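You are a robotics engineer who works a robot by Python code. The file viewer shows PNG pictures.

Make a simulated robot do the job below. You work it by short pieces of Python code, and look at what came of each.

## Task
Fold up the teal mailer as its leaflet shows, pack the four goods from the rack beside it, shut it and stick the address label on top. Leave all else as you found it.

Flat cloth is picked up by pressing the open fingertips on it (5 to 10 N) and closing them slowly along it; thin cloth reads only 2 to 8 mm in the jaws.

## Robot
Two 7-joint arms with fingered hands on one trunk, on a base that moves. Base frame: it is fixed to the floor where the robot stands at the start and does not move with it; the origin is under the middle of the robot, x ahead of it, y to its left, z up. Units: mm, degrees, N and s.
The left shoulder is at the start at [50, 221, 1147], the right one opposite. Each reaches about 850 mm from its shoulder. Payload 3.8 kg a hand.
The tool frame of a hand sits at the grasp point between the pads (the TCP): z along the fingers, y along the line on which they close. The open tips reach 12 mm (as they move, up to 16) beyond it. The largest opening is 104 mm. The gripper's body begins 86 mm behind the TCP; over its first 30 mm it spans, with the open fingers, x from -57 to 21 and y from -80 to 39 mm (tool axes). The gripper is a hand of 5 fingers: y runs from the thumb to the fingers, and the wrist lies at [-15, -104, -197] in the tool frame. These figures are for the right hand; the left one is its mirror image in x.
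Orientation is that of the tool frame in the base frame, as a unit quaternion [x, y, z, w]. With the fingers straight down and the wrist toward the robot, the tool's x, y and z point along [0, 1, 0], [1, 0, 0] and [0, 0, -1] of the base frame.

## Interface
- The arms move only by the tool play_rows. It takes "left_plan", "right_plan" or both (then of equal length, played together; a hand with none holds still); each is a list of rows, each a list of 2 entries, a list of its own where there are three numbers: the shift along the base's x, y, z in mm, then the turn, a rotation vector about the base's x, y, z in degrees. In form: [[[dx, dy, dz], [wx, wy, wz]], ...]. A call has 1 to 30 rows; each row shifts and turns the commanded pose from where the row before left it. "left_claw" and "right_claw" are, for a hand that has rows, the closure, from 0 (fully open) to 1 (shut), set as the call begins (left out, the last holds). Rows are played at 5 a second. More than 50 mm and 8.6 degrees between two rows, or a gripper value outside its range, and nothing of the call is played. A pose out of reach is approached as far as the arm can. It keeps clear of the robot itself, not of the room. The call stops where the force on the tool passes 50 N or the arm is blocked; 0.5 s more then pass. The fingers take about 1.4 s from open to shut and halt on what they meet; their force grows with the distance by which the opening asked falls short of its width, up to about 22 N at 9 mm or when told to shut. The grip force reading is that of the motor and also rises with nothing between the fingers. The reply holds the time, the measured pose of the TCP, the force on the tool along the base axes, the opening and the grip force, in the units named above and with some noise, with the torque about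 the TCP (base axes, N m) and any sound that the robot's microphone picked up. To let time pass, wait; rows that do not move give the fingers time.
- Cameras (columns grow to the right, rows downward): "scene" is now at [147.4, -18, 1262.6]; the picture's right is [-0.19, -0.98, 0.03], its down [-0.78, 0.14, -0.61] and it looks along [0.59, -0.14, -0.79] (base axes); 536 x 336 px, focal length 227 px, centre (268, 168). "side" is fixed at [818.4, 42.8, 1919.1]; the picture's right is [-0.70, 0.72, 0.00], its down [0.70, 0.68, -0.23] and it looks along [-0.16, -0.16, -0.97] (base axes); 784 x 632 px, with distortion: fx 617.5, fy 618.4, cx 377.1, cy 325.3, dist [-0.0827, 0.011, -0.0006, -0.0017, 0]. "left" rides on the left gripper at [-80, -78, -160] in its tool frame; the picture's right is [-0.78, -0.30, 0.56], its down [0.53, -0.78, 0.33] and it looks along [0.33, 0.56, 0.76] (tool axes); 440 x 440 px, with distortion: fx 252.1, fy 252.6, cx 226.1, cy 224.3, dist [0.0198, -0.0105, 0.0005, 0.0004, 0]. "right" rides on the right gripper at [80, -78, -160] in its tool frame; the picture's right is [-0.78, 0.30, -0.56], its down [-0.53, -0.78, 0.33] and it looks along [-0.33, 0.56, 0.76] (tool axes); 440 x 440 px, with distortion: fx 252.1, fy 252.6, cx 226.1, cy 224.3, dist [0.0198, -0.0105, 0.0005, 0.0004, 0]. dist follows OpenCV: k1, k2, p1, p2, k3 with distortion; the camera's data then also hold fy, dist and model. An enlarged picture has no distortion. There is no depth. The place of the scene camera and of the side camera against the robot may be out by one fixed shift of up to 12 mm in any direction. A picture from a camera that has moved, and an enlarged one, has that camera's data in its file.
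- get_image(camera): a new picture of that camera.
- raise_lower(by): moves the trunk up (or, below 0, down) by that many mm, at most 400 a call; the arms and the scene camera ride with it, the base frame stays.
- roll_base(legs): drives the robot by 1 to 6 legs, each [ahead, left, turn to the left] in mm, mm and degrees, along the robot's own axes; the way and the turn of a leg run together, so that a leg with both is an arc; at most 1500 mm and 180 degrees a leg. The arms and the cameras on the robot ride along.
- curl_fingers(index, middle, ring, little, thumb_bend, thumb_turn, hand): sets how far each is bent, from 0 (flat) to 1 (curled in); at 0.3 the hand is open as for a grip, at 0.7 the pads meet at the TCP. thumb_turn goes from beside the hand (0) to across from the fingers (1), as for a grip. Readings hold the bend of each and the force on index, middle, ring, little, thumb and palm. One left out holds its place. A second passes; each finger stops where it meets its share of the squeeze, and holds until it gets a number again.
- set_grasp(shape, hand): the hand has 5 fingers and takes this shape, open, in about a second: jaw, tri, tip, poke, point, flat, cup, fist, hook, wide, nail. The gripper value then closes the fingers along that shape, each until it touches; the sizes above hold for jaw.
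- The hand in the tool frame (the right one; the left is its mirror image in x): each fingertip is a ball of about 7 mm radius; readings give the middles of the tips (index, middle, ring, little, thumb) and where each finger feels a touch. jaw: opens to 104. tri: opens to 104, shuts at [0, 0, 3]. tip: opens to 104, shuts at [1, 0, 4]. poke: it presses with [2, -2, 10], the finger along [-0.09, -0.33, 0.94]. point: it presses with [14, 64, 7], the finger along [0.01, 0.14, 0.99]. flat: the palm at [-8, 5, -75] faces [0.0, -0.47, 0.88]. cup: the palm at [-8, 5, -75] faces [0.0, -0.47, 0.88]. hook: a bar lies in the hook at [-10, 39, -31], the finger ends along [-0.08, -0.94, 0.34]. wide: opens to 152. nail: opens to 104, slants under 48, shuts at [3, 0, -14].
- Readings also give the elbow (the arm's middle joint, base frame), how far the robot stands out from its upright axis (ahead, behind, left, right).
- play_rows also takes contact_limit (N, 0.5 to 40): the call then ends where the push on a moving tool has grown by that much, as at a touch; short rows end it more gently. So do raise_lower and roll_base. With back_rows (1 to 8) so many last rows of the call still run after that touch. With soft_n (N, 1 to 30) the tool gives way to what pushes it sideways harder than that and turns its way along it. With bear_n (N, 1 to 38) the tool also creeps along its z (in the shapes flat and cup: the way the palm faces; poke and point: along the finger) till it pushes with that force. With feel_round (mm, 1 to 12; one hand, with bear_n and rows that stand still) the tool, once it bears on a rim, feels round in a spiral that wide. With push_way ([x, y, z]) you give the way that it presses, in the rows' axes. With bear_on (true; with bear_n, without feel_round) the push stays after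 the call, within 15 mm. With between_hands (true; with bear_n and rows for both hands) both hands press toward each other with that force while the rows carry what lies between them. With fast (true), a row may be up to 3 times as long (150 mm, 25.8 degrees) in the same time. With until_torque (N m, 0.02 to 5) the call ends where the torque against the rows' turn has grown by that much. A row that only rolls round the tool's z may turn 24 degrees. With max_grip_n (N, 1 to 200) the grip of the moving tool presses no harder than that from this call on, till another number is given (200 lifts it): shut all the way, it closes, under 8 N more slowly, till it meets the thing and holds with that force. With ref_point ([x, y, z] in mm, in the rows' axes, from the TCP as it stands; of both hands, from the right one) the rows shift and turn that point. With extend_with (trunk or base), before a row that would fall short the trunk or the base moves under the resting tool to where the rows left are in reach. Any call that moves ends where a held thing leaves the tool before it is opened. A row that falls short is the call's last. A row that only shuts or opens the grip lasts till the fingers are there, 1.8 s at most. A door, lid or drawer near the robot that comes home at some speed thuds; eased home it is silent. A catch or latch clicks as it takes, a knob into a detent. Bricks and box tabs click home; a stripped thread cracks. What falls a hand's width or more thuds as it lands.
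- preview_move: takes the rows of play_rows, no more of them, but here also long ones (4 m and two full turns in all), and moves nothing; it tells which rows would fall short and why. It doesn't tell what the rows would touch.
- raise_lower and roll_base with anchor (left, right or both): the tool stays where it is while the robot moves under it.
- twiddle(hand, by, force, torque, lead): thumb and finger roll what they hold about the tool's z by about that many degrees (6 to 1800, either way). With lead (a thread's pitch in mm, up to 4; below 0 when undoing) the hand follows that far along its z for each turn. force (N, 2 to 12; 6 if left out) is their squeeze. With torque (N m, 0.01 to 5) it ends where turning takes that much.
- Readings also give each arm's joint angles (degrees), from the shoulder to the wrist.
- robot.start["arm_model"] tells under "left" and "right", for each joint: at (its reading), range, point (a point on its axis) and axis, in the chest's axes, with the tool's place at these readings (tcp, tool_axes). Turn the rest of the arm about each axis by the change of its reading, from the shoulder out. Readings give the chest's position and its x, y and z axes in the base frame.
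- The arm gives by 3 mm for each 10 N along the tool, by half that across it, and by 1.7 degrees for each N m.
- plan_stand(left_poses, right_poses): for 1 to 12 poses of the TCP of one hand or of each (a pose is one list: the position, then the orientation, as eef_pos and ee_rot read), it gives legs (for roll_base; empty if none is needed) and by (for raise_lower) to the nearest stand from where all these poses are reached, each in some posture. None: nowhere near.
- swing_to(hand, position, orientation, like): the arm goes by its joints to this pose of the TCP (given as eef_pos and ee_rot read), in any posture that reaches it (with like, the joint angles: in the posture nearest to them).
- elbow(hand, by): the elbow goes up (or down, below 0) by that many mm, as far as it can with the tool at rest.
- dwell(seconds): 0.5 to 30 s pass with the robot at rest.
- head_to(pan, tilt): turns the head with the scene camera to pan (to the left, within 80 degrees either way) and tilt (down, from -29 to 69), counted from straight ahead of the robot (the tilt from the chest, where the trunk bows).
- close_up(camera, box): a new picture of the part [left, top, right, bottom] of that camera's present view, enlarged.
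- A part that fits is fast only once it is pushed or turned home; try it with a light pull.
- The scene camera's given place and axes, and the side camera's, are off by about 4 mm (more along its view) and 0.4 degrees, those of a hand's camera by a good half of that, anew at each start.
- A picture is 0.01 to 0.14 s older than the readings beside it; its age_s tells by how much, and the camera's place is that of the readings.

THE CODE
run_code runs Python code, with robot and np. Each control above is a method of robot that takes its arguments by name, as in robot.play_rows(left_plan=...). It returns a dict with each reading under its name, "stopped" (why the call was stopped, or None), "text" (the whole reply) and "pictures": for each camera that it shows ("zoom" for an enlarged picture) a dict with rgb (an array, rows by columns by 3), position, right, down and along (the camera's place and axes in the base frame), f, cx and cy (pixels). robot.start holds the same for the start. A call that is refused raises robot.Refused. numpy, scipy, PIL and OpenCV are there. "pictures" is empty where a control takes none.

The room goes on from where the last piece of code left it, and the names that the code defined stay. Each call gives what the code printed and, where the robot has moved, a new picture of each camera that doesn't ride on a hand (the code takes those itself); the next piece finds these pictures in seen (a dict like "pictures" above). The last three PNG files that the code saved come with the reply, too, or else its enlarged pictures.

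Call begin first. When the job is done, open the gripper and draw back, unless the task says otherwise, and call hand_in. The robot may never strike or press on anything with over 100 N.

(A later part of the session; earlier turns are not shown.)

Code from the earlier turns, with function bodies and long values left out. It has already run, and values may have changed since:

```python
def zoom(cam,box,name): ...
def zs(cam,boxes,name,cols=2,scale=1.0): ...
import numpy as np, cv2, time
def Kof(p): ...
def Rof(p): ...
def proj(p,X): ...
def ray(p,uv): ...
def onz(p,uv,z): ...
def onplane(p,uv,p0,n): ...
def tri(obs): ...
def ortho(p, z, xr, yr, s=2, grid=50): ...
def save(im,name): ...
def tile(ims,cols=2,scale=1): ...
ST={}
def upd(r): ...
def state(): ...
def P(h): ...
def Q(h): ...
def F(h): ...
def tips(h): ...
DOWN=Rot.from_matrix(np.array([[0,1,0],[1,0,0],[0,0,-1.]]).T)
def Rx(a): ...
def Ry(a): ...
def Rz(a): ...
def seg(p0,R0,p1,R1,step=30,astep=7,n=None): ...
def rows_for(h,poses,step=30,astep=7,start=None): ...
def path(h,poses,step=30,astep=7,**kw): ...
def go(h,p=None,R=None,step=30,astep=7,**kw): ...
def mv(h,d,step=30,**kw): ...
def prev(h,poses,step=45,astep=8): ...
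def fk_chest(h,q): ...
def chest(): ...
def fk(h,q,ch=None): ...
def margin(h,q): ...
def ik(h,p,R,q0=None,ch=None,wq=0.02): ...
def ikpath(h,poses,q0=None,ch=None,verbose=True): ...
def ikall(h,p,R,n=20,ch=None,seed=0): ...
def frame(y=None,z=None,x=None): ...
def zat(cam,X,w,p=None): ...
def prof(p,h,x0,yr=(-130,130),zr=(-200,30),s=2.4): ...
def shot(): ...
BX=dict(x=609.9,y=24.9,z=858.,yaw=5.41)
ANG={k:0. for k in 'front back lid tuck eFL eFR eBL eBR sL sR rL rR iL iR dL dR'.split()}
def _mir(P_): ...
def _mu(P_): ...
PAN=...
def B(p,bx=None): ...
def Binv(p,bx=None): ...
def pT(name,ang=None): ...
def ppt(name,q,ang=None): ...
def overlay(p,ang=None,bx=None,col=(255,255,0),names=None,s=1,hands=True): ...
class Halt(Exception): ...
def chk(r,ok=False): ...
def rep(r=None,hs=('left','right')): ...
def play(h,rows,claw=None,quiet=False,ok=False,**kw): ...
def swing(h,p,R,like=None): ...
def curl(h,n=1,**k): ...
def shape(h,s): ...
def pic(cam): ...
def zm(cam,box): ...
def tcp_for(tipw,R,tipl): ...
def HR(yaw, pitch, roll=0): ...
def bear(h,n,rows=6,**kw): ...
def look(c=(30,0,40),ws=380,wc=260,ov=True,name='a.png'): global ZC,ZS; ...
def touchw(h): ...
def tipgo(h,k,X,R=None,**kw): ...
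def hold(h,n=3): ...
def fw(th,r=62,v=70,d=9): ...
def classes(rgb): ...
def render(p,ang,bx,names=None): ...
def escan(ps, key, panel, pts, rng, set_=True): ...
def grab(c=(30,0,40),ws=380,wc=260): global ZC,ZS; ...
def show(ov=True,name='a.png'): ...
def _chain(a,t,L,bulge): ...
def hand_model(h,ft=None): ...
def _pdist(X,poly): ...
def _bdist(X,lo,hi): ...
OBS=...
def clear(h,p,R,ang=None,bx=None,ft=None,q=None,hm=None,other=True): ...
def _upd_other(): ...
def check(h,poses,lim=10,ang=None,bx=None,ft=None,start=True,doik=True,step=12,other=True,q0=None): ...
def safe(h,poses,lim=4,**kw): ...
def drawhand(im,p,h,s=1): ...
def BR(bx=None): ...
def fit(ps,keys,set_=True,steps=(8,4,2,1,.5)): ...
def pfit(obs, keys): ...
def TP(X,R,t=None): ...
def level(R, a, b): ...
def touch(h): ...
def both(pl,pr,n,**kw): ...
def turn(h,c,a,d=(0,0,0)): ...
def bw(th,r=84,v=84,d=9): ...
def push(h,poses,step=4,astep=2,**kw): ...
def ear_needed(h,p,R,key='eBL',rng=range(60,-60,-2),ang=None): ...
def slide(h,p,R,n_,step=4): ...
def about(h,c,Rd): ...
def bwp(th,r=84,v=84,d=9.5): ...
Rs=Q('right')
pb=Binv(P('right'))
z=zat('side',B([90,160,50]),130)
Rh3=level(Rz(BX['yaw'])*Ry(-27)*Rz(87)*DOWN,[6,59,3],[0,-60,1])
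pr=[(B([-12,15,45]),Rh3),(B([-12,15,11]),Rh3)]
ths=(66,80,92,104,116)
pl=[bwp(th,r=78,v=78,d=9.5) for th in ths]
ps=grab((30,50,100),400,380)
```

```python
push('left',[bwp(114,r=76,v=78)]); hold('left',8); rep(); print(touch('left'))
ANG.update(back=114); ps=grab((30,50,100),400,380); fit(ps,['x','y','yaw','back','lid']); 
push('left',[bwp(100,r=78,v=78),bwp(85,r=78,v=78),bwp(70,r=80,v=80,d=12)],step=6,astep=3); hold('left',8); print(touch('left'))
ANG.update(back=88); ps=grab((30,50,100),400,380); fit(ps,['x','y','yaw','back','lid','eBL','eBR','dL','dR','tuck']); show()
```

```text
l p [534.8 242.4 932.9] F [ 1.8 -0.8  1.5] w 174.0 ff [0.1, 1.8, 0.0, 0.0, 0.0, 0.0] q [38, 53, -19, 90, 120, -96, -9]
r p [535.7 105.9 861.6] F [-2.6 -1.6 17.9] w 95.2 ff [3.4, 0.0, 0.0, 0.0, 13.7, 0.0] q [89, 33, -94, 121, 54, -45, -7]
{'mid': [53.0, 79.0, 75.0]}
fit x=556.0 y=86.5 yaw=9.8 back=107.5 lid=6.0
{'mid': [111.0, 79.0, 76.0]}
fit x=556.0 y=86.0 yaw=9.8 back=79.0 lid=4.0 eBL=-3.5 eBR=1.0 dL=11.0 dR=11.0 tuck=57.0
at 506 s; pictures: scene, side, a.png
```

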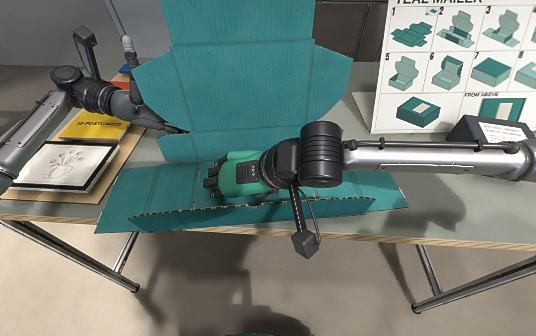

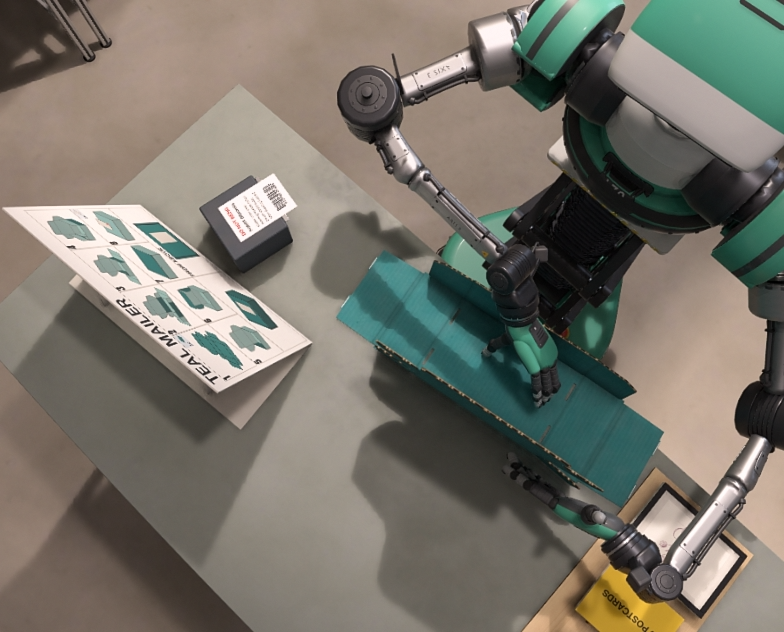

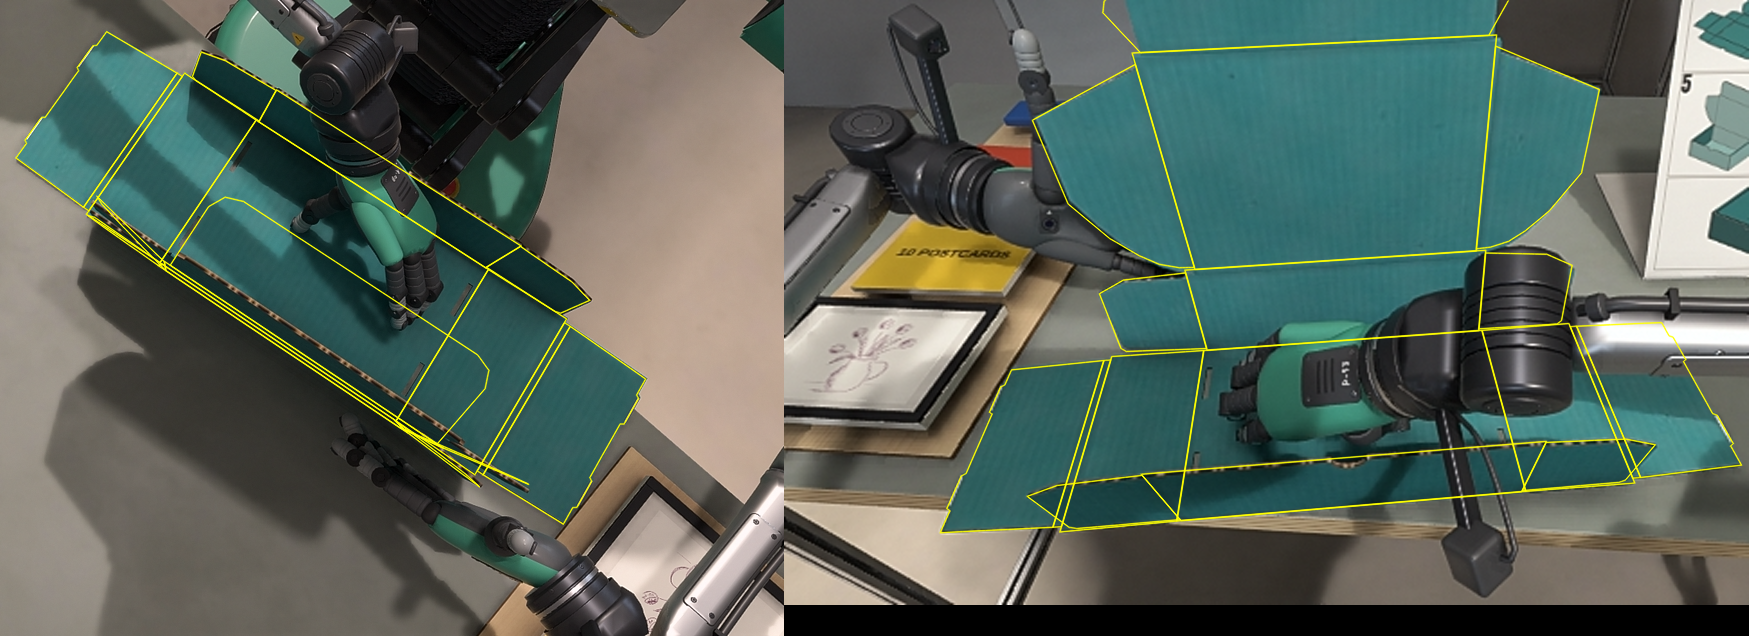

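```python
ANG.update(tuck=0,dL=3,dR=0,lid=1,eBR=0)
push('left',[bwp(85,r=76,v=78),bwp(100,r=75,v=78),bwp(112,r=74,v=78),bwp(122,r=73,v=78)],step=5,astep=3); hold('left',8); rep(); print(touch('left'),touch('right'))
push('left',[bwp(105,r=76,v=78),bwp(88,r=78,v=78),bwp(72,r=80,v=80,d=12)],step=6,astep=3); hold('left',8); print(touch('left'))
ANG.update(back=87); ps=grab((30,50,100),400,380); fit(ps,['back']); fit(ps,['back','lid'])
escan(ps,'back','eBL',[(161.5,124),(157,176),(145,199.8),(88,199.8)],(70,100),set_=False)
escan(ps[:1],'lid','tuck',[(398,-90),(398,90)],(-15,15),set_=False); show()
```

```text
l p [529.9 243.8 918.5] F [ 1.5 -0.4  0.8] w 174.1 ff [0.0, 1.9, 0.0, 0.1, 0.0, 0.0] q [35, 54, -17, 93, 118, -95, -17]
r p [535.9 106.  861.5] F [-3.5 -2.2 17.4] w 92.7 ff [4.2, 0.0, 0.0, 0.1, 13.1, 0.0] q [89, 33, -94, 121, 54, -45, -7]
{'mid': [44.0, 80.0, 66.0]} {'ix': [-18.0, 90.0, 1.0], 'th': [-18.0, -44.0, 1.0]}
{'mid': [110.0, 81.0, 76.0]}
fit back=93.5
fit back=93.5 lid=1.5
back edge fit 93.0 per camera [93.  92.5] [113.8 148.6]
lid edge fit -0.5 per camera [-0.5] [147.2]
at 523 s; pictures: scene, side, a.png
```

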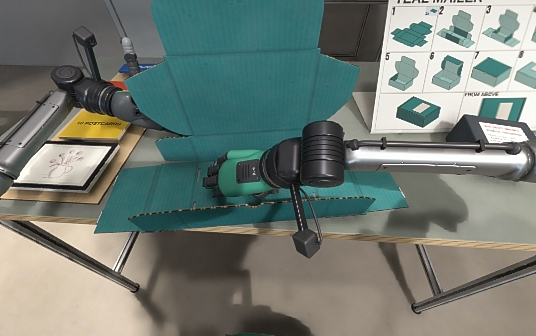

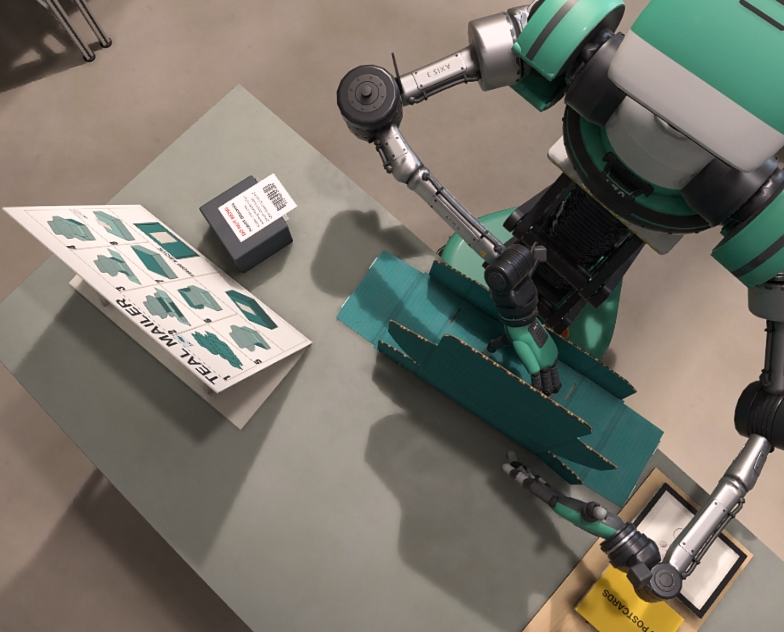

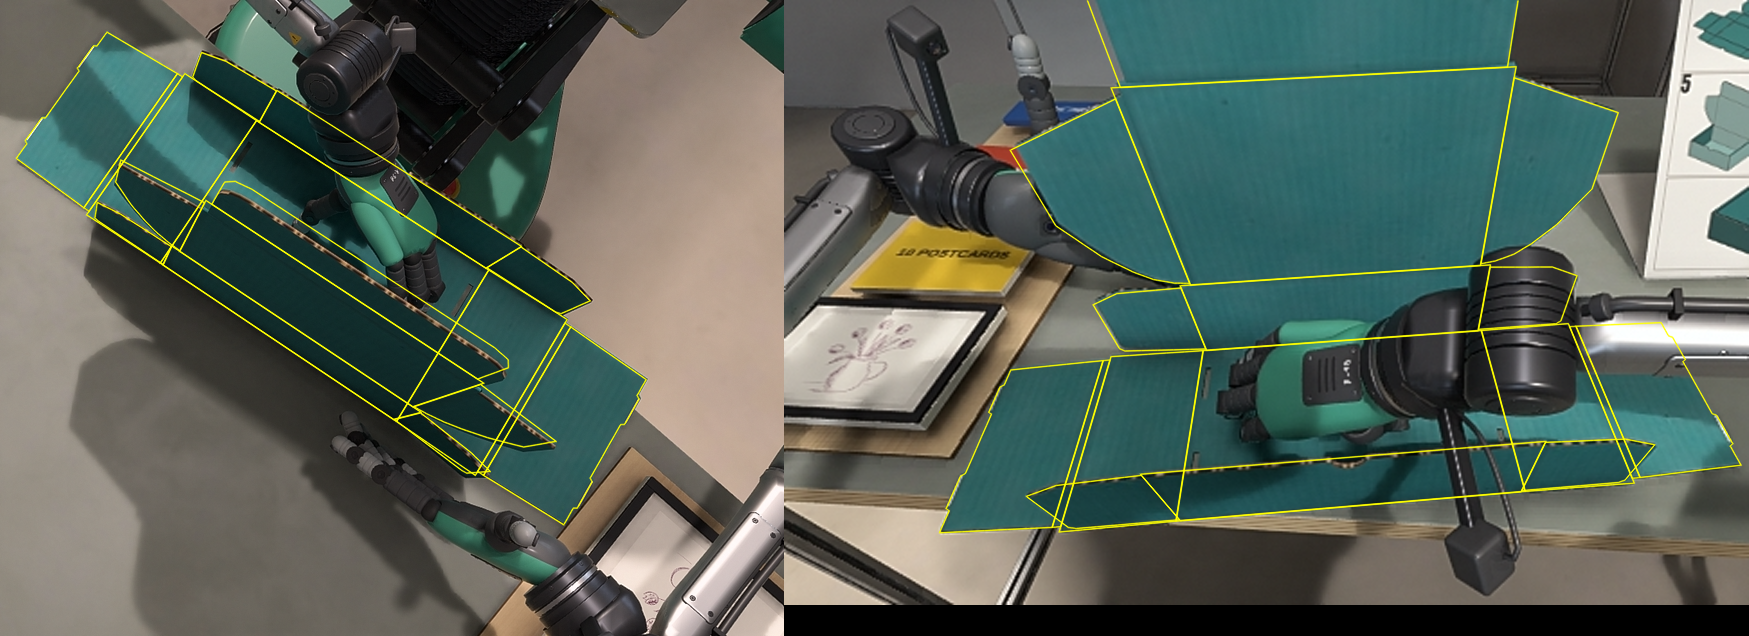

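```python
lib=r'''
def place(h,panel,q,side,R,ang,k=1,hm=None,gap=0.,ft=None):
    # fingertip k on the panel at blank point q; side -1 = outer face, +1 = inner face; backs off till no part of the hand is inside
    hm=hm or hand_model(h,ft); S,N=hm
    ftl=np.array(ST[h+'_fingertips'] if ft is None else ft,float)
    Rp,t=pT(panel,ang); n=BR().apply(Rp[:,2])*side
    X=B(ppt(panel,[[q[0],q[1],-0.8]],ang))[0]+n*(8.3+gap); p=tcp_for(X,R,ftl[k])
    for i in range(60):
        Xb=(Binv(p+R.apply(S[:,:3]))-t)@Rp
        if (_pdist(Xb,PAN[panel][3])-S[:,3]).min()>=gap-0.3: break
        p=p+n*0.7
    return p,R
def HB(yaw,pitch,roll=0): return Rz(BX['yaw'])*HR(yaw,pitch,roll)
def TB(h,X,R,k=1): return (tcp_for(B(X),R,ST[h+'_fingertips'][k]),R)
def safe(h,poses,lim=4,skip=(),**kw):
    w=check(h,poses,lim=8,doik=False)
    if w<lim: raise Halt('clearance %.0f'%w)
    return path(h,poses,**kw)
'''
open('lib9.py','w').write(lib); exec(lib)
ANG.update(back=93,lid=0,eBL=-5)
OBS['goods']=([495,408,850],[1060,605,882])
pl=[TB('left',[125,225,95],HB(-95,22,-105)),TB('left',[60,250,130],HB(-75,25,-50)),TB('left',[0,200,130],HB(-55,25,0)),TB('left',[55,118,115],HB(-48,22,0))]
pp=[place('left','lid',(195,100),1,HB(-48,22,0),dict(ANG,back=a)) for a in (93,80,68)]
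check('left',pl); check('left',pp,ang=[dict(ANG,back=a) for a in (93,80,68)],start=False)
```

```text
0 [576. 374. 994.] q [73, 64, -63, 55, 149, -107, 9] err 0 marg 8 
1 [492. 386. 977.] q [77, 100, -74, 98, 151, -77, -34] err 0 marg 13 
2 [455. 338. 950.] q [84, 127, -82, 137, 135, -41, -56] err 0 marg 7 
3 [519. 257. 931.] q [67, 110, -70, 142, 97, -20, -11] err 0 marg 2 dL:little_tip -8
0 [523. 240. 927.] q [-5, 34, 24, 143, 68, -76, -16] err 0 marg 1 lid:ring_tip 0 dL:little_tip -8
1 [550. 244. 930.] q [1, 37, 20, 138, 67, -76, -15] err 0 marg 6 lid:ring_tip -0 dL:little_tip -5
2 [575. 249. 927.] q [6, 38, 16, 132, 67, -75, -16] err 0 marg 12 lid:ring_tip 0 dL:little_tip -1
at 523 s; pictures: none, as the robot has not moved
```

```python
Rk=HB(-68,22,0)
pl=[TB('left',[125,225,95],HB(-95,22,-105)),TB('left',[60,250,130],HB(-80,25,-50)),TB('left',[10,200,130],HB(-70,25,0)),TB('left',[40,110,118],Rk)]
pp=[place('left','lid',(195,100),1,Rk,dict(ANG,back=a)) for a in (93,80,69)]
check('left',pl); check('left',pp,ang=[dict(ANG,back=a) for a in (93,80,69)],start=False)
safe('left',pl)
push('left',pp,step=5); hold('left',5); rep(); print(touch('left'))
ANG.update(back=72,lid=-5); ps=grab((30,50,100),400,380); fit(ps,['back','lid'])
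push('left',[pp[1],pp[0],pl[3]],step=6); hold('left',5)
ANG.update(back=87,lid=0); ps=grab((30,50,100),400,380); fit(ps,['x','y','yaw','back','lid'])
escan(ps,'back','eBL',[(161.5,124),(157,176),(145,199.8),(88,199.8)],(70,100),set_=False)
escan(ps[:1],'lid','tuck',[(398,-90),(398,90)],(-15,15),set_=False); show()
```

```text
0 [576. 374. 994.] q [73, 64, -63, 55, 149, -107, 9] err 0 marg 8 
1 [496. 393. 977.] q [71, 96, -67, 93, 150, -82, -36] err 0 marg 14 
2 [482. 355. 950.] q [78, 114, -76, 123, 144, -54, -72] err 0 marg 16 
3 [525. 268. 934.] q [74, 102, -74, 128, 134, -38, -57] err 0 marg 16 dL:little_tip -8
0 [556. 263. 928.] q [8, 44, 18, 123, 89, -80, -37] err 0 marg 21 lid:middle_tip -0 dL:ring1 -9
1 [564. 265. 931.] q [10, 44, 17, 121, 89, -80, -37] err 0 marg 23 lid:ring_tip -0 dL:little2 -8
2 [588. 269. 929.] q [16, 45, 12, 116, 89, -80, -38] err 0 marg 28 lid:ring_tip -0 dL:little2 -7
0 [576. 374. 994.]  
1 [496. 393. 977.]  
2 [482. 355. 950.]  
3 [525. 268. 934.]  dL:little_tip -8
Traceback (most recent call last):
  File "code68", line 5, in <module>
    safe('left',pl)
    ~~~~^^^^^^^^^^^
Halt: clearance -8
at 523 s; pictures: none, as the robot has not moved
```

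```python
Rk=HB(-62,20,-90)
pl=[TB('left',[125,235,95],HB(-95,22,-105)),TB('left',[50,240,125],HB(-80,22,-90)),TB('left',[25,190,125],HB(-66,20,-90)),TB('left',[50,110,125],Rk)]
pp=[place('left','lid',(202,100),1,Rk,dict(ANG,back=a)) for a in (93,80,69)]
check('left',pl); check('left',pp,ang=[dict(ANG,back=a) for a in (93,80,69)],start=False)
safe('left',pl)
push('left',pp,step=5); hold('left',5); rep(); print(touch('left'))
ANG.update(back=72,lid=-5); ps=grab((30,50,100),400,380); fit(ps,['back','lid'])
push('left',[pp[1],pp[0],pl[3]],step=6); hold('left',5)
ANG.update(back=87,lid=0); ps=grab((30,50,100),400,380); fit(ps,['x','y','yaw','back','lid'])
escan(ps,'back','eBL',[(161.5,124),(157,176),(145,199.8),(88,199.8)],(70,100),set_=False)
escan(ps[:1],'lid','tuck',[(398,-90),(398,90)],(-15,15),set_=False); show()
```

```text
0 [575. 384. 994.] q [75, 64, -65, 53, 149, -109, 8] err 0 marg 6 
1 [ 484.  362. 1009.] q [87, 97, -86, 95, 160, -83, -2] err 0 marg 3 
2 [ 462.  289. 1007.] q [116, 114, -112, 121, 150, -62, 12] err 0 marg 9 
3 [ 500.  209. 1007.] q [115, 105, -114, 129, 147, -42, 19] err 0 marg 15 dL:index_tip 4 lid:index_tip 5
0 [ 505.  200. 1000.] q [1, 32, 25, 129, 99, -81, 49] err 0 marg 15 lid:index_tip 0 dL:index_tip 1
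1 [ 536.  205. 1003.] q [8, 34, 21, 123, 99, -81, 48] err 0 marg 21 lid:index_tip -0 dL:index_tip 1
2 [561. 209. 999.] q [13, 35, 17, 117, 98, -80, 47] err 0 marg 27 lid:index_tip 0 dL:index_tip 1
0 [575. 384. 994.]  
1 [ 484.  362. 1009.]  
2 [ 462.  289. 1007.]  
3 [ 500.  209. 1007.]  dL:index_tip 4 lid:index_tip 5
Traceback (most recent call last):
  File "code69", line 5, in <module>
    safe('left',pl)
    ~~~~^^^^^^^^^^^
Halt: clearance 4
at 523 s; pictures: none, as the robot has not moved
```

```python
path('left',pl)
push('left',pp,step=5); hold('left',5); rep(); print(touch('left'))
ANG.update(back=72,lid=-5); ps=grab((30,50,100),400,380); fit(ps,['back','lid'])
push('left',[pp[1],pp[0],pl[3]],step=6); hold('left',5)
ANG.update(back=87,lid=0); ps=grab((30,50,100),400,380); fit(ps,['x','y','yaw','back','lid'])
escan(ps,'back','eBL',[(161.5,124),(157,176),(145,199.8),(88,199.8)],(70,100),set_=False)
escan(ps[:1],'lid','tuck',[(398,-90),(398,90)],(-15,15),set_=False); show()
```

```text
l p [ 498.4  209.3 1008.9] F [ 0.3  0.  -0.2] w 174.1 ff [0.0, 0.1, 0.0, 0.1, 0.0, 0.0] q [-25, 62, 35, 129, 126, -54, 36]
l p [561.3 209.4 997.5] F [ 0.6  0.  -0.5] w 175.5 ff [0.1, 0.0, 0.1, 0.0, 0.1, 0.0] q [-4, 78, 9, 117, 138, -45, 26]
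r p [536.3 109.  862.1] F [-0.6 -0.8 18.1] w 92.3 ff [9.2, 0.0, 0.0, 0.0, 9.0, 0.0] q [88, 34, -94, 121, 54, -43, -7]
{'mid': [105.0, 95.0, 115.0]}
fit back=64.5 lid=3.0
fit x=556.0 y=86.0 yaw=9.8 back=78.0 lid=-7.0
back edge fit 75.5 per camera [75.5 88.5] [132.7 139.7]
lid edge fit -6.5 per camera [-6.5] [150.]
at 541 s; pictures: scene, side, a.png
```

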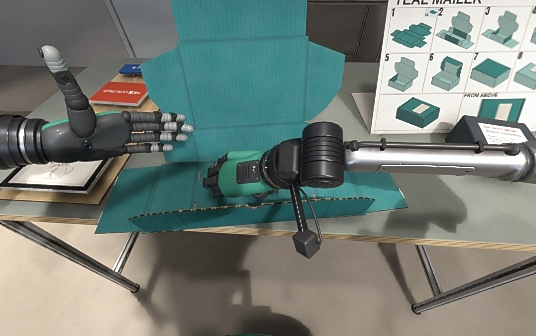

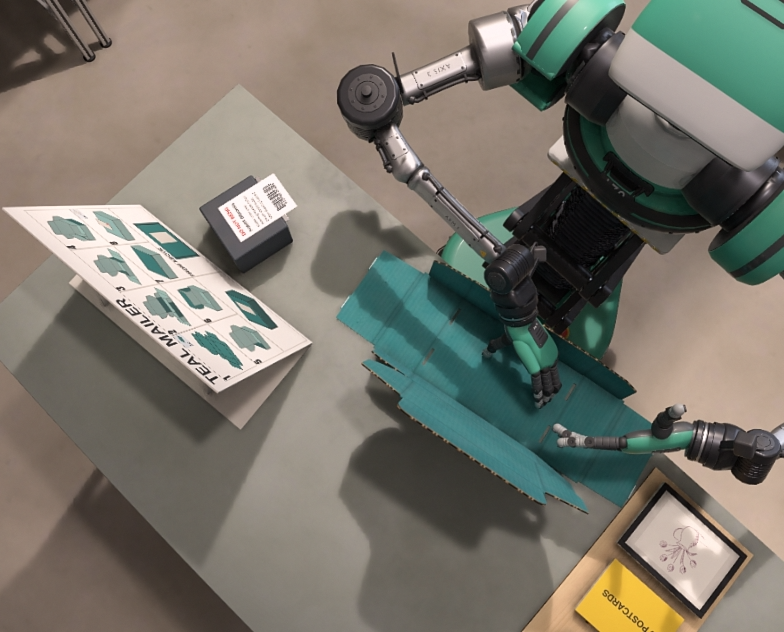

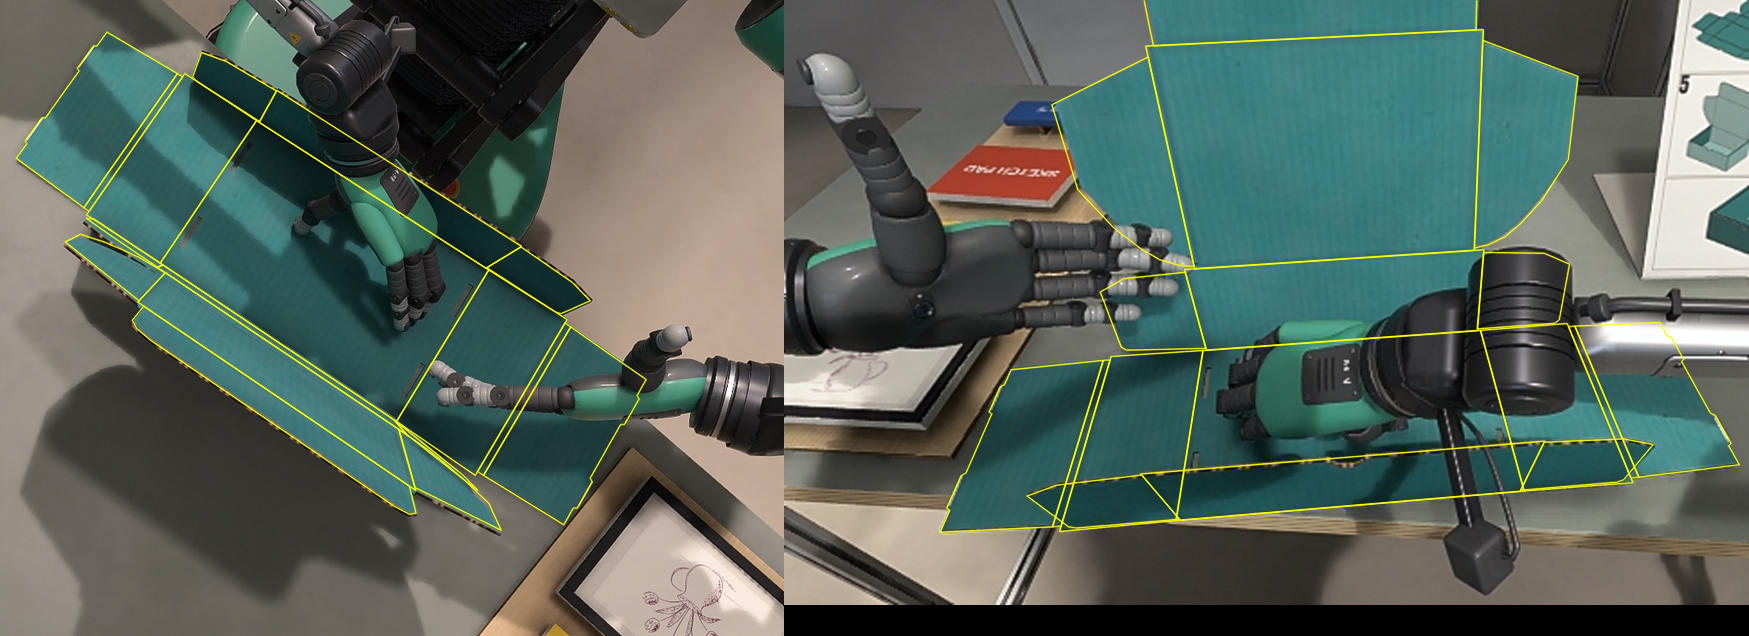

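```python
ANG.update(back=75,lid=-3.5)
pl=[TB('left',[25,190,120],HB(-66,20,-90)),TB('left',[50,245,110],HB(-80,22,-90)),TB('left',[135,235,80],HB(-93,18,-118)),bwp(60,r=78,v=150,d=14),bwp(62,r=78,v=78,d=14)]
safe('left',pl,step=20)
push('left',[bwp(75,r=77,v=78),bwp(88,r=76,v=78),bwp(100,r=75,v=78),bwp(112,r=74,v=78),bwp(119.5,r=73,v=78)],step=5,astep=3); hold('left',8); rep(); print(touch('left'))
push('left',[bwp(105,r=76,v=78),bwp(90,r=78,v=78),bwp(75,r=80,v=80,d=12)],step=4,astep=3); hold('left',8); print(touch('left'))
ANG.update(back=88,lid=0); ps=grab((30,50,100),400,380); fit(ps,['x','y','yaw','back']); fit(ps,['back','lid'],set_=False)
escan(ps,'back','eBL',[(161.5,124),(157,176),(145,199.8),(88,199.8)],(70,100),set_=False)
escan(ps[:1],'lid','tuck',[(398,-90),(398,90)],(-15,15),set_=False); show()
```

```text
0 [ 462.  289. 1003.]  
1 [484. 367. 995.]  
2 [591. 384. 989.]  
3 [602. 304. 973.]  
4 [611. 233. 973.]  
l p [611.1 232.  972.2] F [-0.8  0.4  0.3] w 175.4 ff [0.0, 0.1, 0.0, 0.0, 0.0, 0.0] q [50, 48, -29, 70, 133, -94, 33]
l p [531.2 241.1 921.2] F [1.5 0.7 1.6] w 175.4 ff [0.1, 1.5, 0.0, 0.0, 0.1, 0.1] q [37, 55, -19, 92, 120, -94, -15]
r p [534.8 108.7 863. ] F [-0.7 -0.2 18.7] w 91.9 ff [9.2, 0.0, 0.0, 0.0, 8.9, 0.0] q [89, 34, -94, 121, 55, -44, -7]
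{'mid': [45.0, 78.0, 66.0]}
{'mid': [106.0, 82.0, 78.0]}
fit x=556.5 y=86.0 yaw=9.8 back=93.0
fit back=93.0 lid=0.0
back edge fit 92.0 per camera [92. 92.] [125.1 149.7]
lid edge fit -1.5 per camera [-1.5] [148.1]
at 567 s; pictures: scene, side, a.png
```

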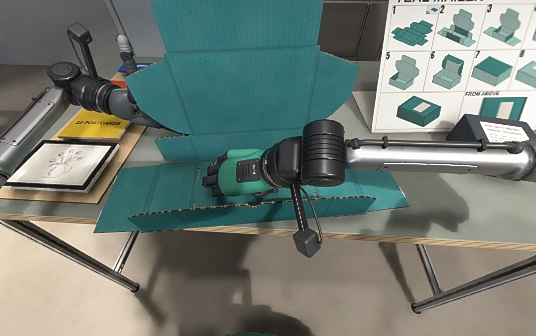

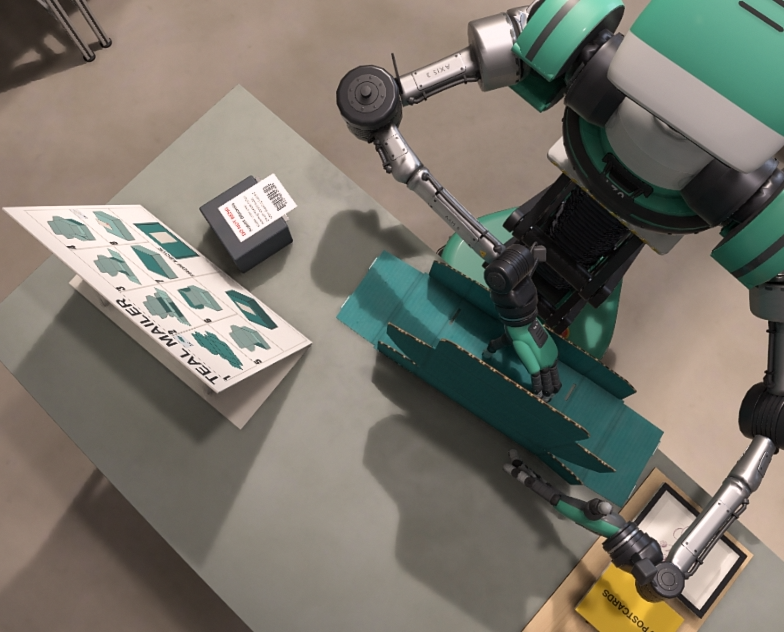

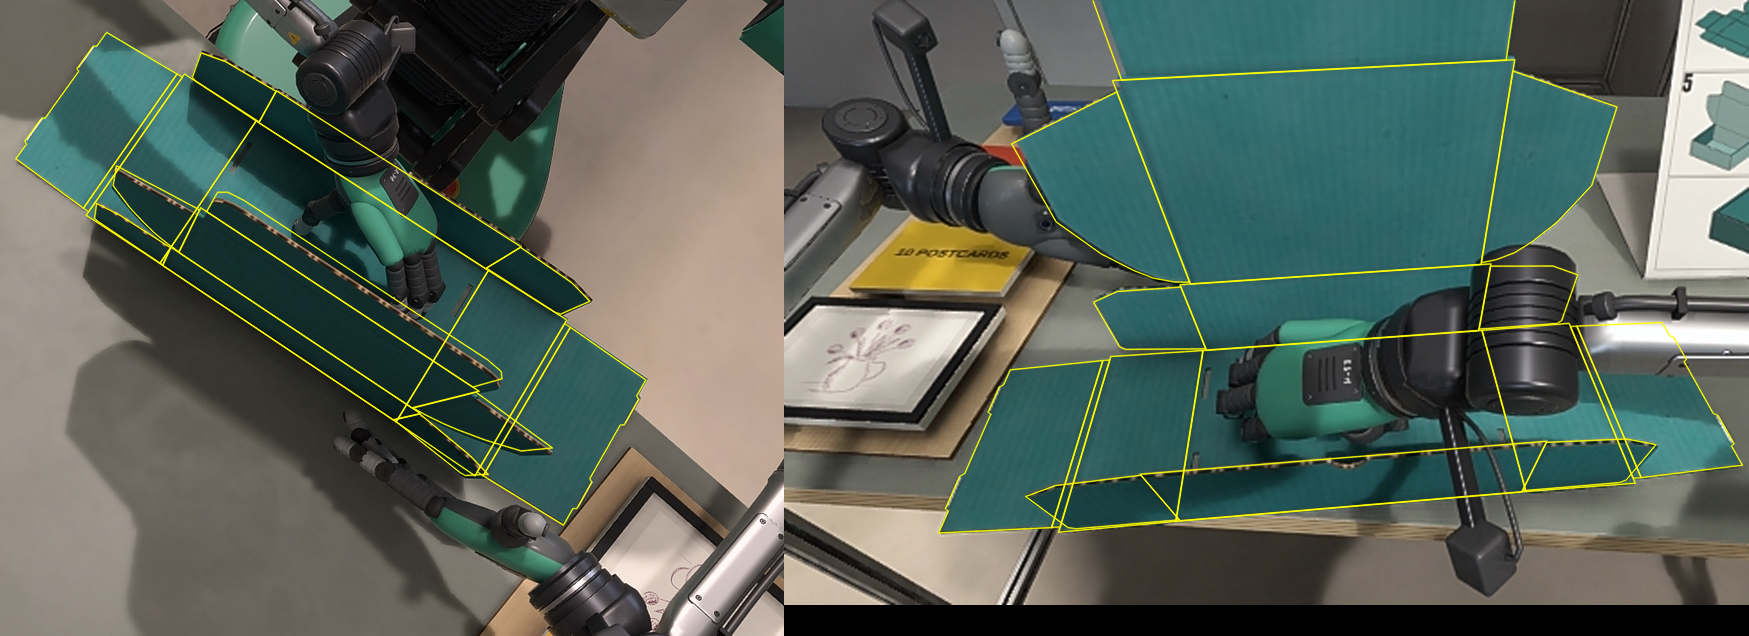

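```python
ANG.update(back=92,lid=-1)
Rk=HB(-62,20,-90)
pl=[bwp(72,r=80,v=150,d=12),TB('left',[125,240,95],HB(-95,22,-105)),TB('left',[50,245,115],HB(-80,22,-90)),TB('left',[25,190,115],HB(-66,20,-90)),TB('left',[45,110,105],Rk)]
safe('left',pl,step=20,quiet=True)
push('left',[place('left','lid',(182,100),1,Rk,dict(ANG,back=a)) for a in (95,87)],step=3); hold('left',3); print(touch('left'))
push('left',[pl[-1]],step=6); hold('left',3)
ANG.update(back=88); ps=grab((30,50,100),400,380); fit(ps,['back'])
escan(ps,'back','eBL',[(161.5,124),(157,176),(145,199.8),(88,199.8)],(70,100),set_=False)
escan(ps[:1],'lid','tuck',[(398,-90),(398,90)],(-15,15),set_=False); show()
als=(-5,15,40,65,90,105,117)
def earR(a): return HB(-100+min(max(a,0),90)*0.15,26,0)
pe=[place('left','eBL',(82.5+22,123.7+52),-1,earR(a),dict(ANG,eBL=a),k=(0 if a<50 else 1)) for a in als]
check('left',pe,ang=[dict(ANG,eBL=a) for a in als],start=False,lim=10)
for p,R in pe: print(Binv(p+R.apply(ST['left_fingertips']))[:4].round().tolist())
```

```text
0 [581. 305. 974.]  
1 [575. 390. 994.]  
2 [484. 368. 999.]  
3 [463. 290. 997.]  
4 [496. 209. 987.]  
{'mid': [61.0, 96.0, 99.0]}
fit back=85.5
back edge fit 86.5 per camera [85.  99.5] [129.4 136.2]
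lid edge fit -0.5 per camera [-0.5] [148.3]
0 [626. 364. 822.] q [81, 65, -87, 66, 141, -80, -101] err 0 marg 23 eBL:index1 -0 table:middle_tip -6 goods:thumb0 6
1 [602. 363. 823.] q [80, 71, -87, 76, 141, -75, -99] err 0 marg 23 eBL:index_tip 0 sL:middle_tip -2 table:middle_tip -5 goods:thumb0 7
2 [576. 352. 825.] q [79, 78, -87, 87, 142, -68, -95] err 0 marg 22 eBL:index_tip 0 sL:middle_tip -5 table:middle_tip -3 goods:thumb0 9
3 [550. 335. 847.] q [80, 86, -87, 99, 141, -62, -89] err 0 marg 23 eBL:index_tip 0
4 [537. 308. 848.] q [80, 90, -87, 108, 139, -55, -83] err 0 marg 25 eBL:index_tip 0
5 [538. 292. 848.] q [80, 88, -87, 110, 137, -53, -81] err 0 marg 27 eBL:index_tip 0
6 [539. 284. 848.] q [80, 88, -87, 110, 136, -52, -80] err 0 marg 28 back:little_tip 10 eBL:ring_tip 0
[[100.0, 175.0, 21.0], [110.0, 178.0, -0.0], [131.0, 177.0, 6.0], [158.0, 191.0, 22.0]]
[[80.0, 176.0, 22.0], [89.0, 180.0, 1.0], [111.0, 180.0, 8.0], [137.0, 195.0, 23.0]]
[[58.0, 169.0, 24.0], [67.0, 174.0, 3.0], [89.0, 175.0, 10.0], [114.0, 191.0, 25.0]]
[[36.0, 157.0, 46.0], [45.0, 162.0, 25.0], [67.0, 165.0, 32.0], [91.0, 183.0, 47.0]]
[[24.0, 133.0, 47.0], [32.0, 138.0, 26.0], [54.0, 142.0, 33.0], [77.0, 162.0, 48.0]]
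[[22.0, 116.0, 47.0], [31.0, 122.0, 26.0], [53.0, 126.0, 33.0], [75.0, 146.0, 48.0]]
[[22.0, 108.0, 47.0], [31.0, 114.0, 26.0], [53.0, 118.0, 33.0], [75.0, 138.0, 48.0]]
at 580 s; pictures: scene, side, a.png
```

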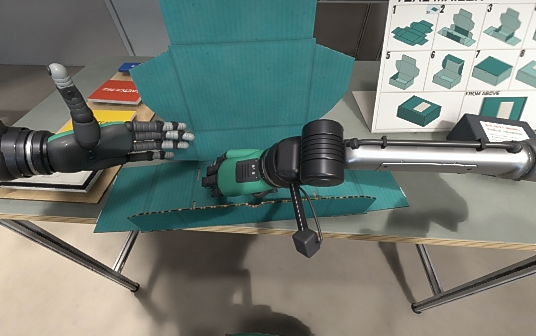

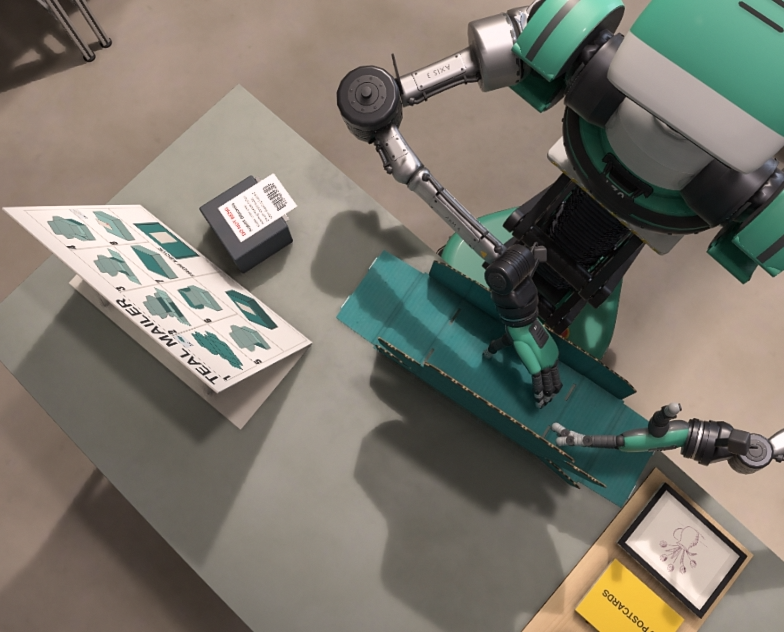

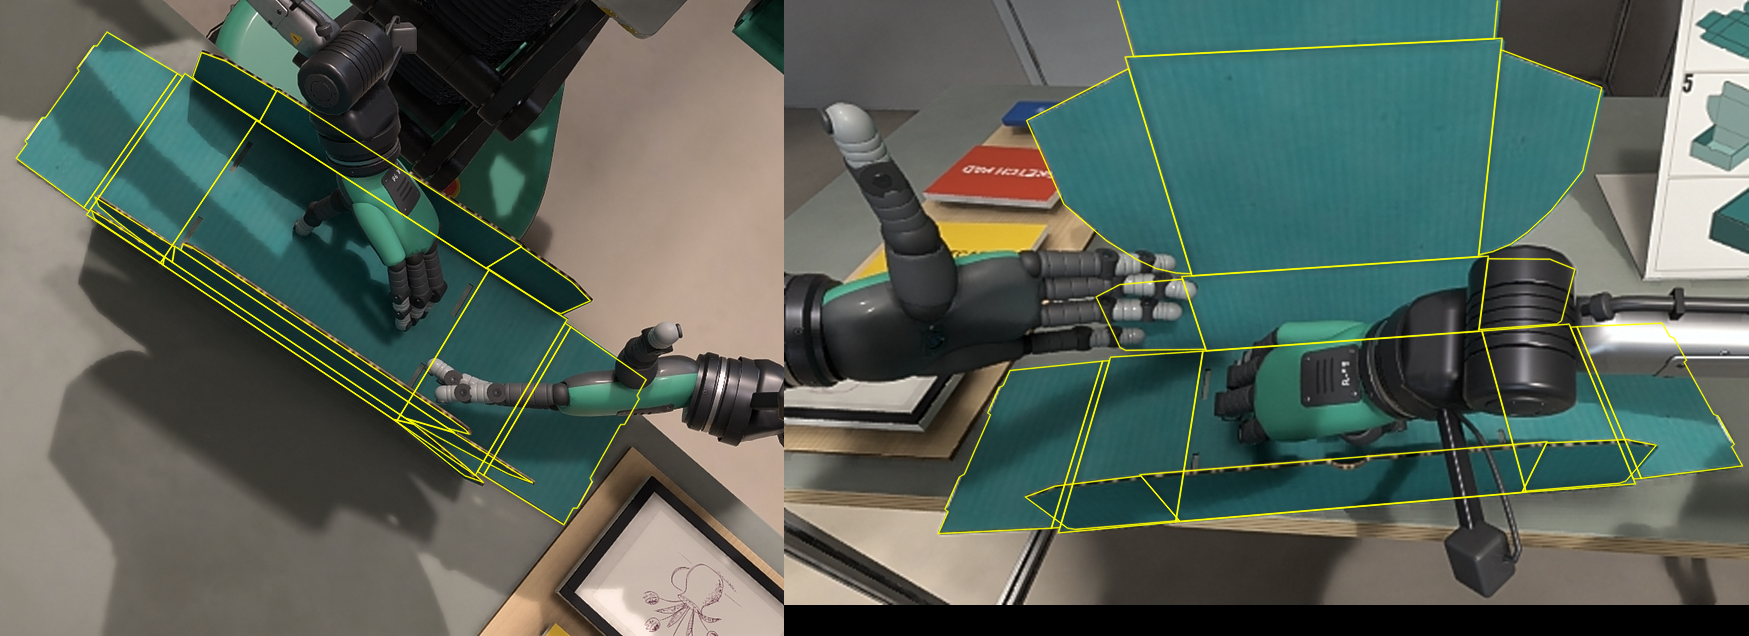

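```python
safe('left',[TB('left',[15,200,115],HB(-66,20,-90)),TB('left',[30,250,120],HB(-80,24,-30))],step=20,quiet=True)
shape('left','flat'); curl('left',2,thumb_bend=0,thumb_turn=0); print(ST['left_fingertips'])
def earR(a): return HB(-100+min(max(a,0),90)*0.15,28,0)
def plan_ear(h,key,als,Rf,r=50,w=24):
    su=1 if key[1]=='B' else -1; sv=1 if key[2]=='L' else -1
    return [place(h,key,(su*(82.5+w),sv*(123.7+r)),-1,Rf(a),dict(ANG,**{key:a}),k=1) for a in als]
als=(-12,15,40,65,90,105,117)
pe=plan_ear('left','eBL',als,earR)
check('left',pe,ang=[dict(ANG,eBL=a) for a in als],start=False,lim=10)
for p,R in pe: print(Binv(p+R.apply(ST['left_fingertips']))[:4].round().tolist())
pa=[(pe[0][0]+BR().apply([-30,65,30]),pe[0][1]),(pe[0][0]+BR().apply([8,55,10]),pe[0][1]),pe[0]]
check('left',pa)
```

```text
0 [453. 297. 997.]  
1 [480. 398. 951.]  
[[-11.0, 95.1, -23.2], [10.6, 105.9, -20.2], [33.0, 99.1, -23.5], [54.3, 75.8, -35.9], [-106.8, -45.8, -89.9]]
0 [622. 371. 832.] q [85, 66, -90, 68, 140, -79, -100] err 0 marg 24 eBL:middle1 0
1 [606. 376. 832.] q [85, 71, -90, 74, 141, -76, -99] err 0 marg 23 eBL:index_tip -0
2 [571. 365. 835.] q [84, 80, -91, 87, 140, -69, -94] err 0 marg 24 eBL:index_tip -0
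3 [546. 340. 837.] q [83, 86, -92, 99, 139, -61, -89] err 0 marg 25 eBL:middle_tip 0
4 [535. 317. 837.] q [83, 89, -92, 107, 137, -54, -83] err 0 marg 27 eBL:middle_tip 0
5 [536. 303. 837.] q [83, 88, -92, 108, 135, -53, -81] err 0 marg 29 eBL:middle_tip -0
6 [539. 295. 837.] q [83, 87, -92, 109, 135, -52, -80] err 0 marg 29 eBL:ring_tip 0
[[87.0, 185.0, 23.0], [106.0, 170.0, 22.0], [130.0, 173.0, 24.0], [155.0, 195.0, 31.0]]
[[75.0, 192.0, 24.0], [95.0, 178.0, 23.0], [118.0, 183.0, 25.0], [143.0, 205.0, 32.0]]
[[44.0, 185.0, 26.0], [65.0, 173.0, 25.0], [88.0, 179.0, 27.0], [111.0, 202.0, 34.0]]
[[21.0, 164.0, 28.0], [43.0, 153.0, 27.0], [65.0, 160.0, 29.0], [87.0, 186.0, 36.0]]
[[12.0, 143.0, 28.0], [35.0, 133.0, 28.0], [56.0, 142.0, 30.0], [76.0, 168.0, 37.0]]
[[12.0, 129.0, 28.0], [34.0, 120.0, 28.0], [56.0, 128.0, 30.0], [76.0, 155.0, 37.0]]
[[13.0, 121.0, 28.0], [35.0, 111.0, 28.0], [57.0, 120.0, 30.0], [77.0, 146.0, 37.0]]
0 [581. 430. 862.] q [90, 75, -93, 70, 141, -86, -103] err 0 marg 19 
1 [621. 426. 842.] q [88, 65, -93, 56, 142, -88, -106] err 0 marg 22 
2 [622. 371. 832.] q [87, 66, -93, 68, 142, -79, -101] err 0 marg 22 eBL:index2 -7
at 589 s; pictures: scene, side
```

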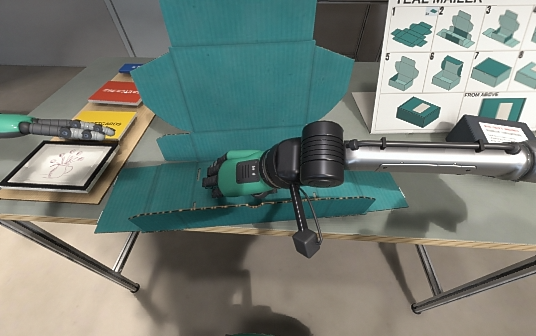

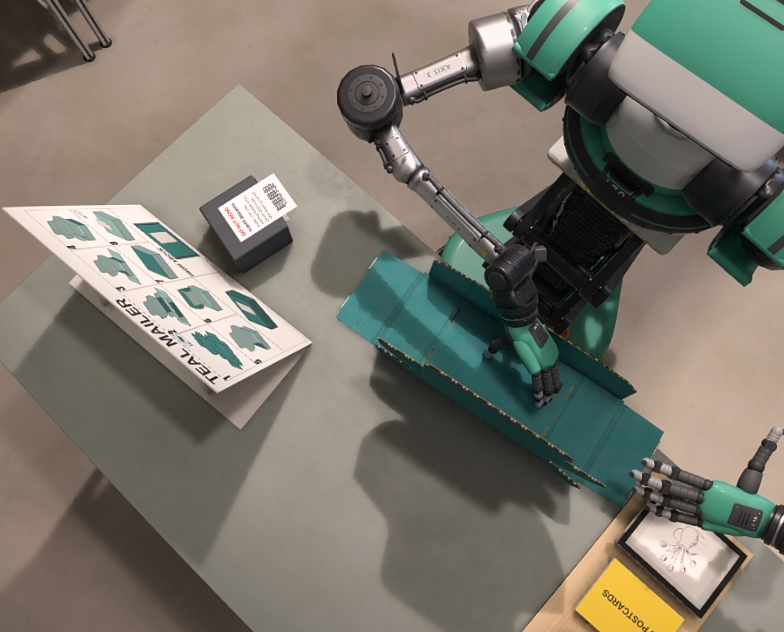

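```python
def holdfloor(h,u,v,R,n=18,frm=None):
    poses=[(B([u,v,40]),R),(B([u,v,24]),R)]
    if frm=='floor': mv(h,[0,0,25],step=8,quiet=True)
    safe(h,poses,step=15,astep=4,quiet=True)
    go(h,B([u,v,4]),R,step=3,contact_limit=6,ok=True,quiet=True)
    bear(h,n,push_way=[0,0,-1])
Rh4=level(Rz(BX['yaw'])*Ry(-9)*Rz(88)*DOWN,[0,59,3.5],[0,-60,1])
holdfloor('right',2,-15,Rh4,frm='floor')
ps=grab((30,50,60),400,380); fit(ps,['x','y','yaw','back'])
als=(15,40,65,90,105,117)
pe=plan_ear('left','eBL',als,earR)
p0=TB('left',[124,170,24],earR(0))
pa=[(p0[0]+BR().apply([-30,65,30]),p0[1]),(p0[0]+BR().apply([0,55,10]),p0[1]),p0]
safe('left',pa,step=15)
check('left',pe,ang=[dict(ANG,eBL=a) for a in als],start=False,lim=10,doik=False)
push('left',pe[:4],step=5); hold('left'); rep(); print(touch('left'))
ANG.update(eBL=88); ps=grab((30,80,60),300,300); fit(ps,['x','y','yaw','back','eBL']); show()
```

```text
0 [561.  72. 892.]  
1 [561.  72. 876.]  
r p [559.9  71.1 862.5] F [ 0.3 -3.9 19.2] w 96.6 ff [0.6, 7.7, 0.1, 0.1, 10.4, 0.0] q [90, 34, -90, 107, 92, -49, -32]
fit x=557.0 y=86.0 yaw=9.8 back=85.0
0 [599. 433. 863.]  
1 [631. 428. 843.]  
2 [640. 374. 833.]  eBL:index_tip 4
l p [640.8 376.1 834. ] F [ 0.7  0.5 -0.3] w 168.0 ff [0.0, 0.1, 0.1, 0.0, 0.1, 0.0] q [88, 62, -93, 61, 142, -82, -102]
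0 [606. 377. 832.]  eBL:index_tip -0
1 [571. 365. 835.]  eBL:index_tip -0
2 [547. 340. 837.]  eBL:middle_tip 0
3 [536. 317. 838.]  eBL:middle_tip 0
4 [537. 304. 838.]  eBL:middle_tip 0
5 [540. 295. 838.]  eBL:ring_tip 0
l p [534.5 316.5 836.2] F [ 1.1  0.8 -0.3] w 168.3 ff [0.0, 0.9, 0.0, 0.0, 0.0, 0.0] q [84, 90, -92, 107, 137, -55, -83]
r p [561.1  69.8 861.9] F [ 1.3 -1.8 18.8] w 94.1 ff [0.4, 7.3, 0.0, 0.0, 11.0, 0.0] q [91, 34, -90, 107, 92, -49, -32]
{'mid': [31.0, 124.0, 27.0]}
fit x=557.0 y=85.5 yaw=9.9 back=88.0 eBL=96.0
at 612 s; pictures: scene, side, a.png
```

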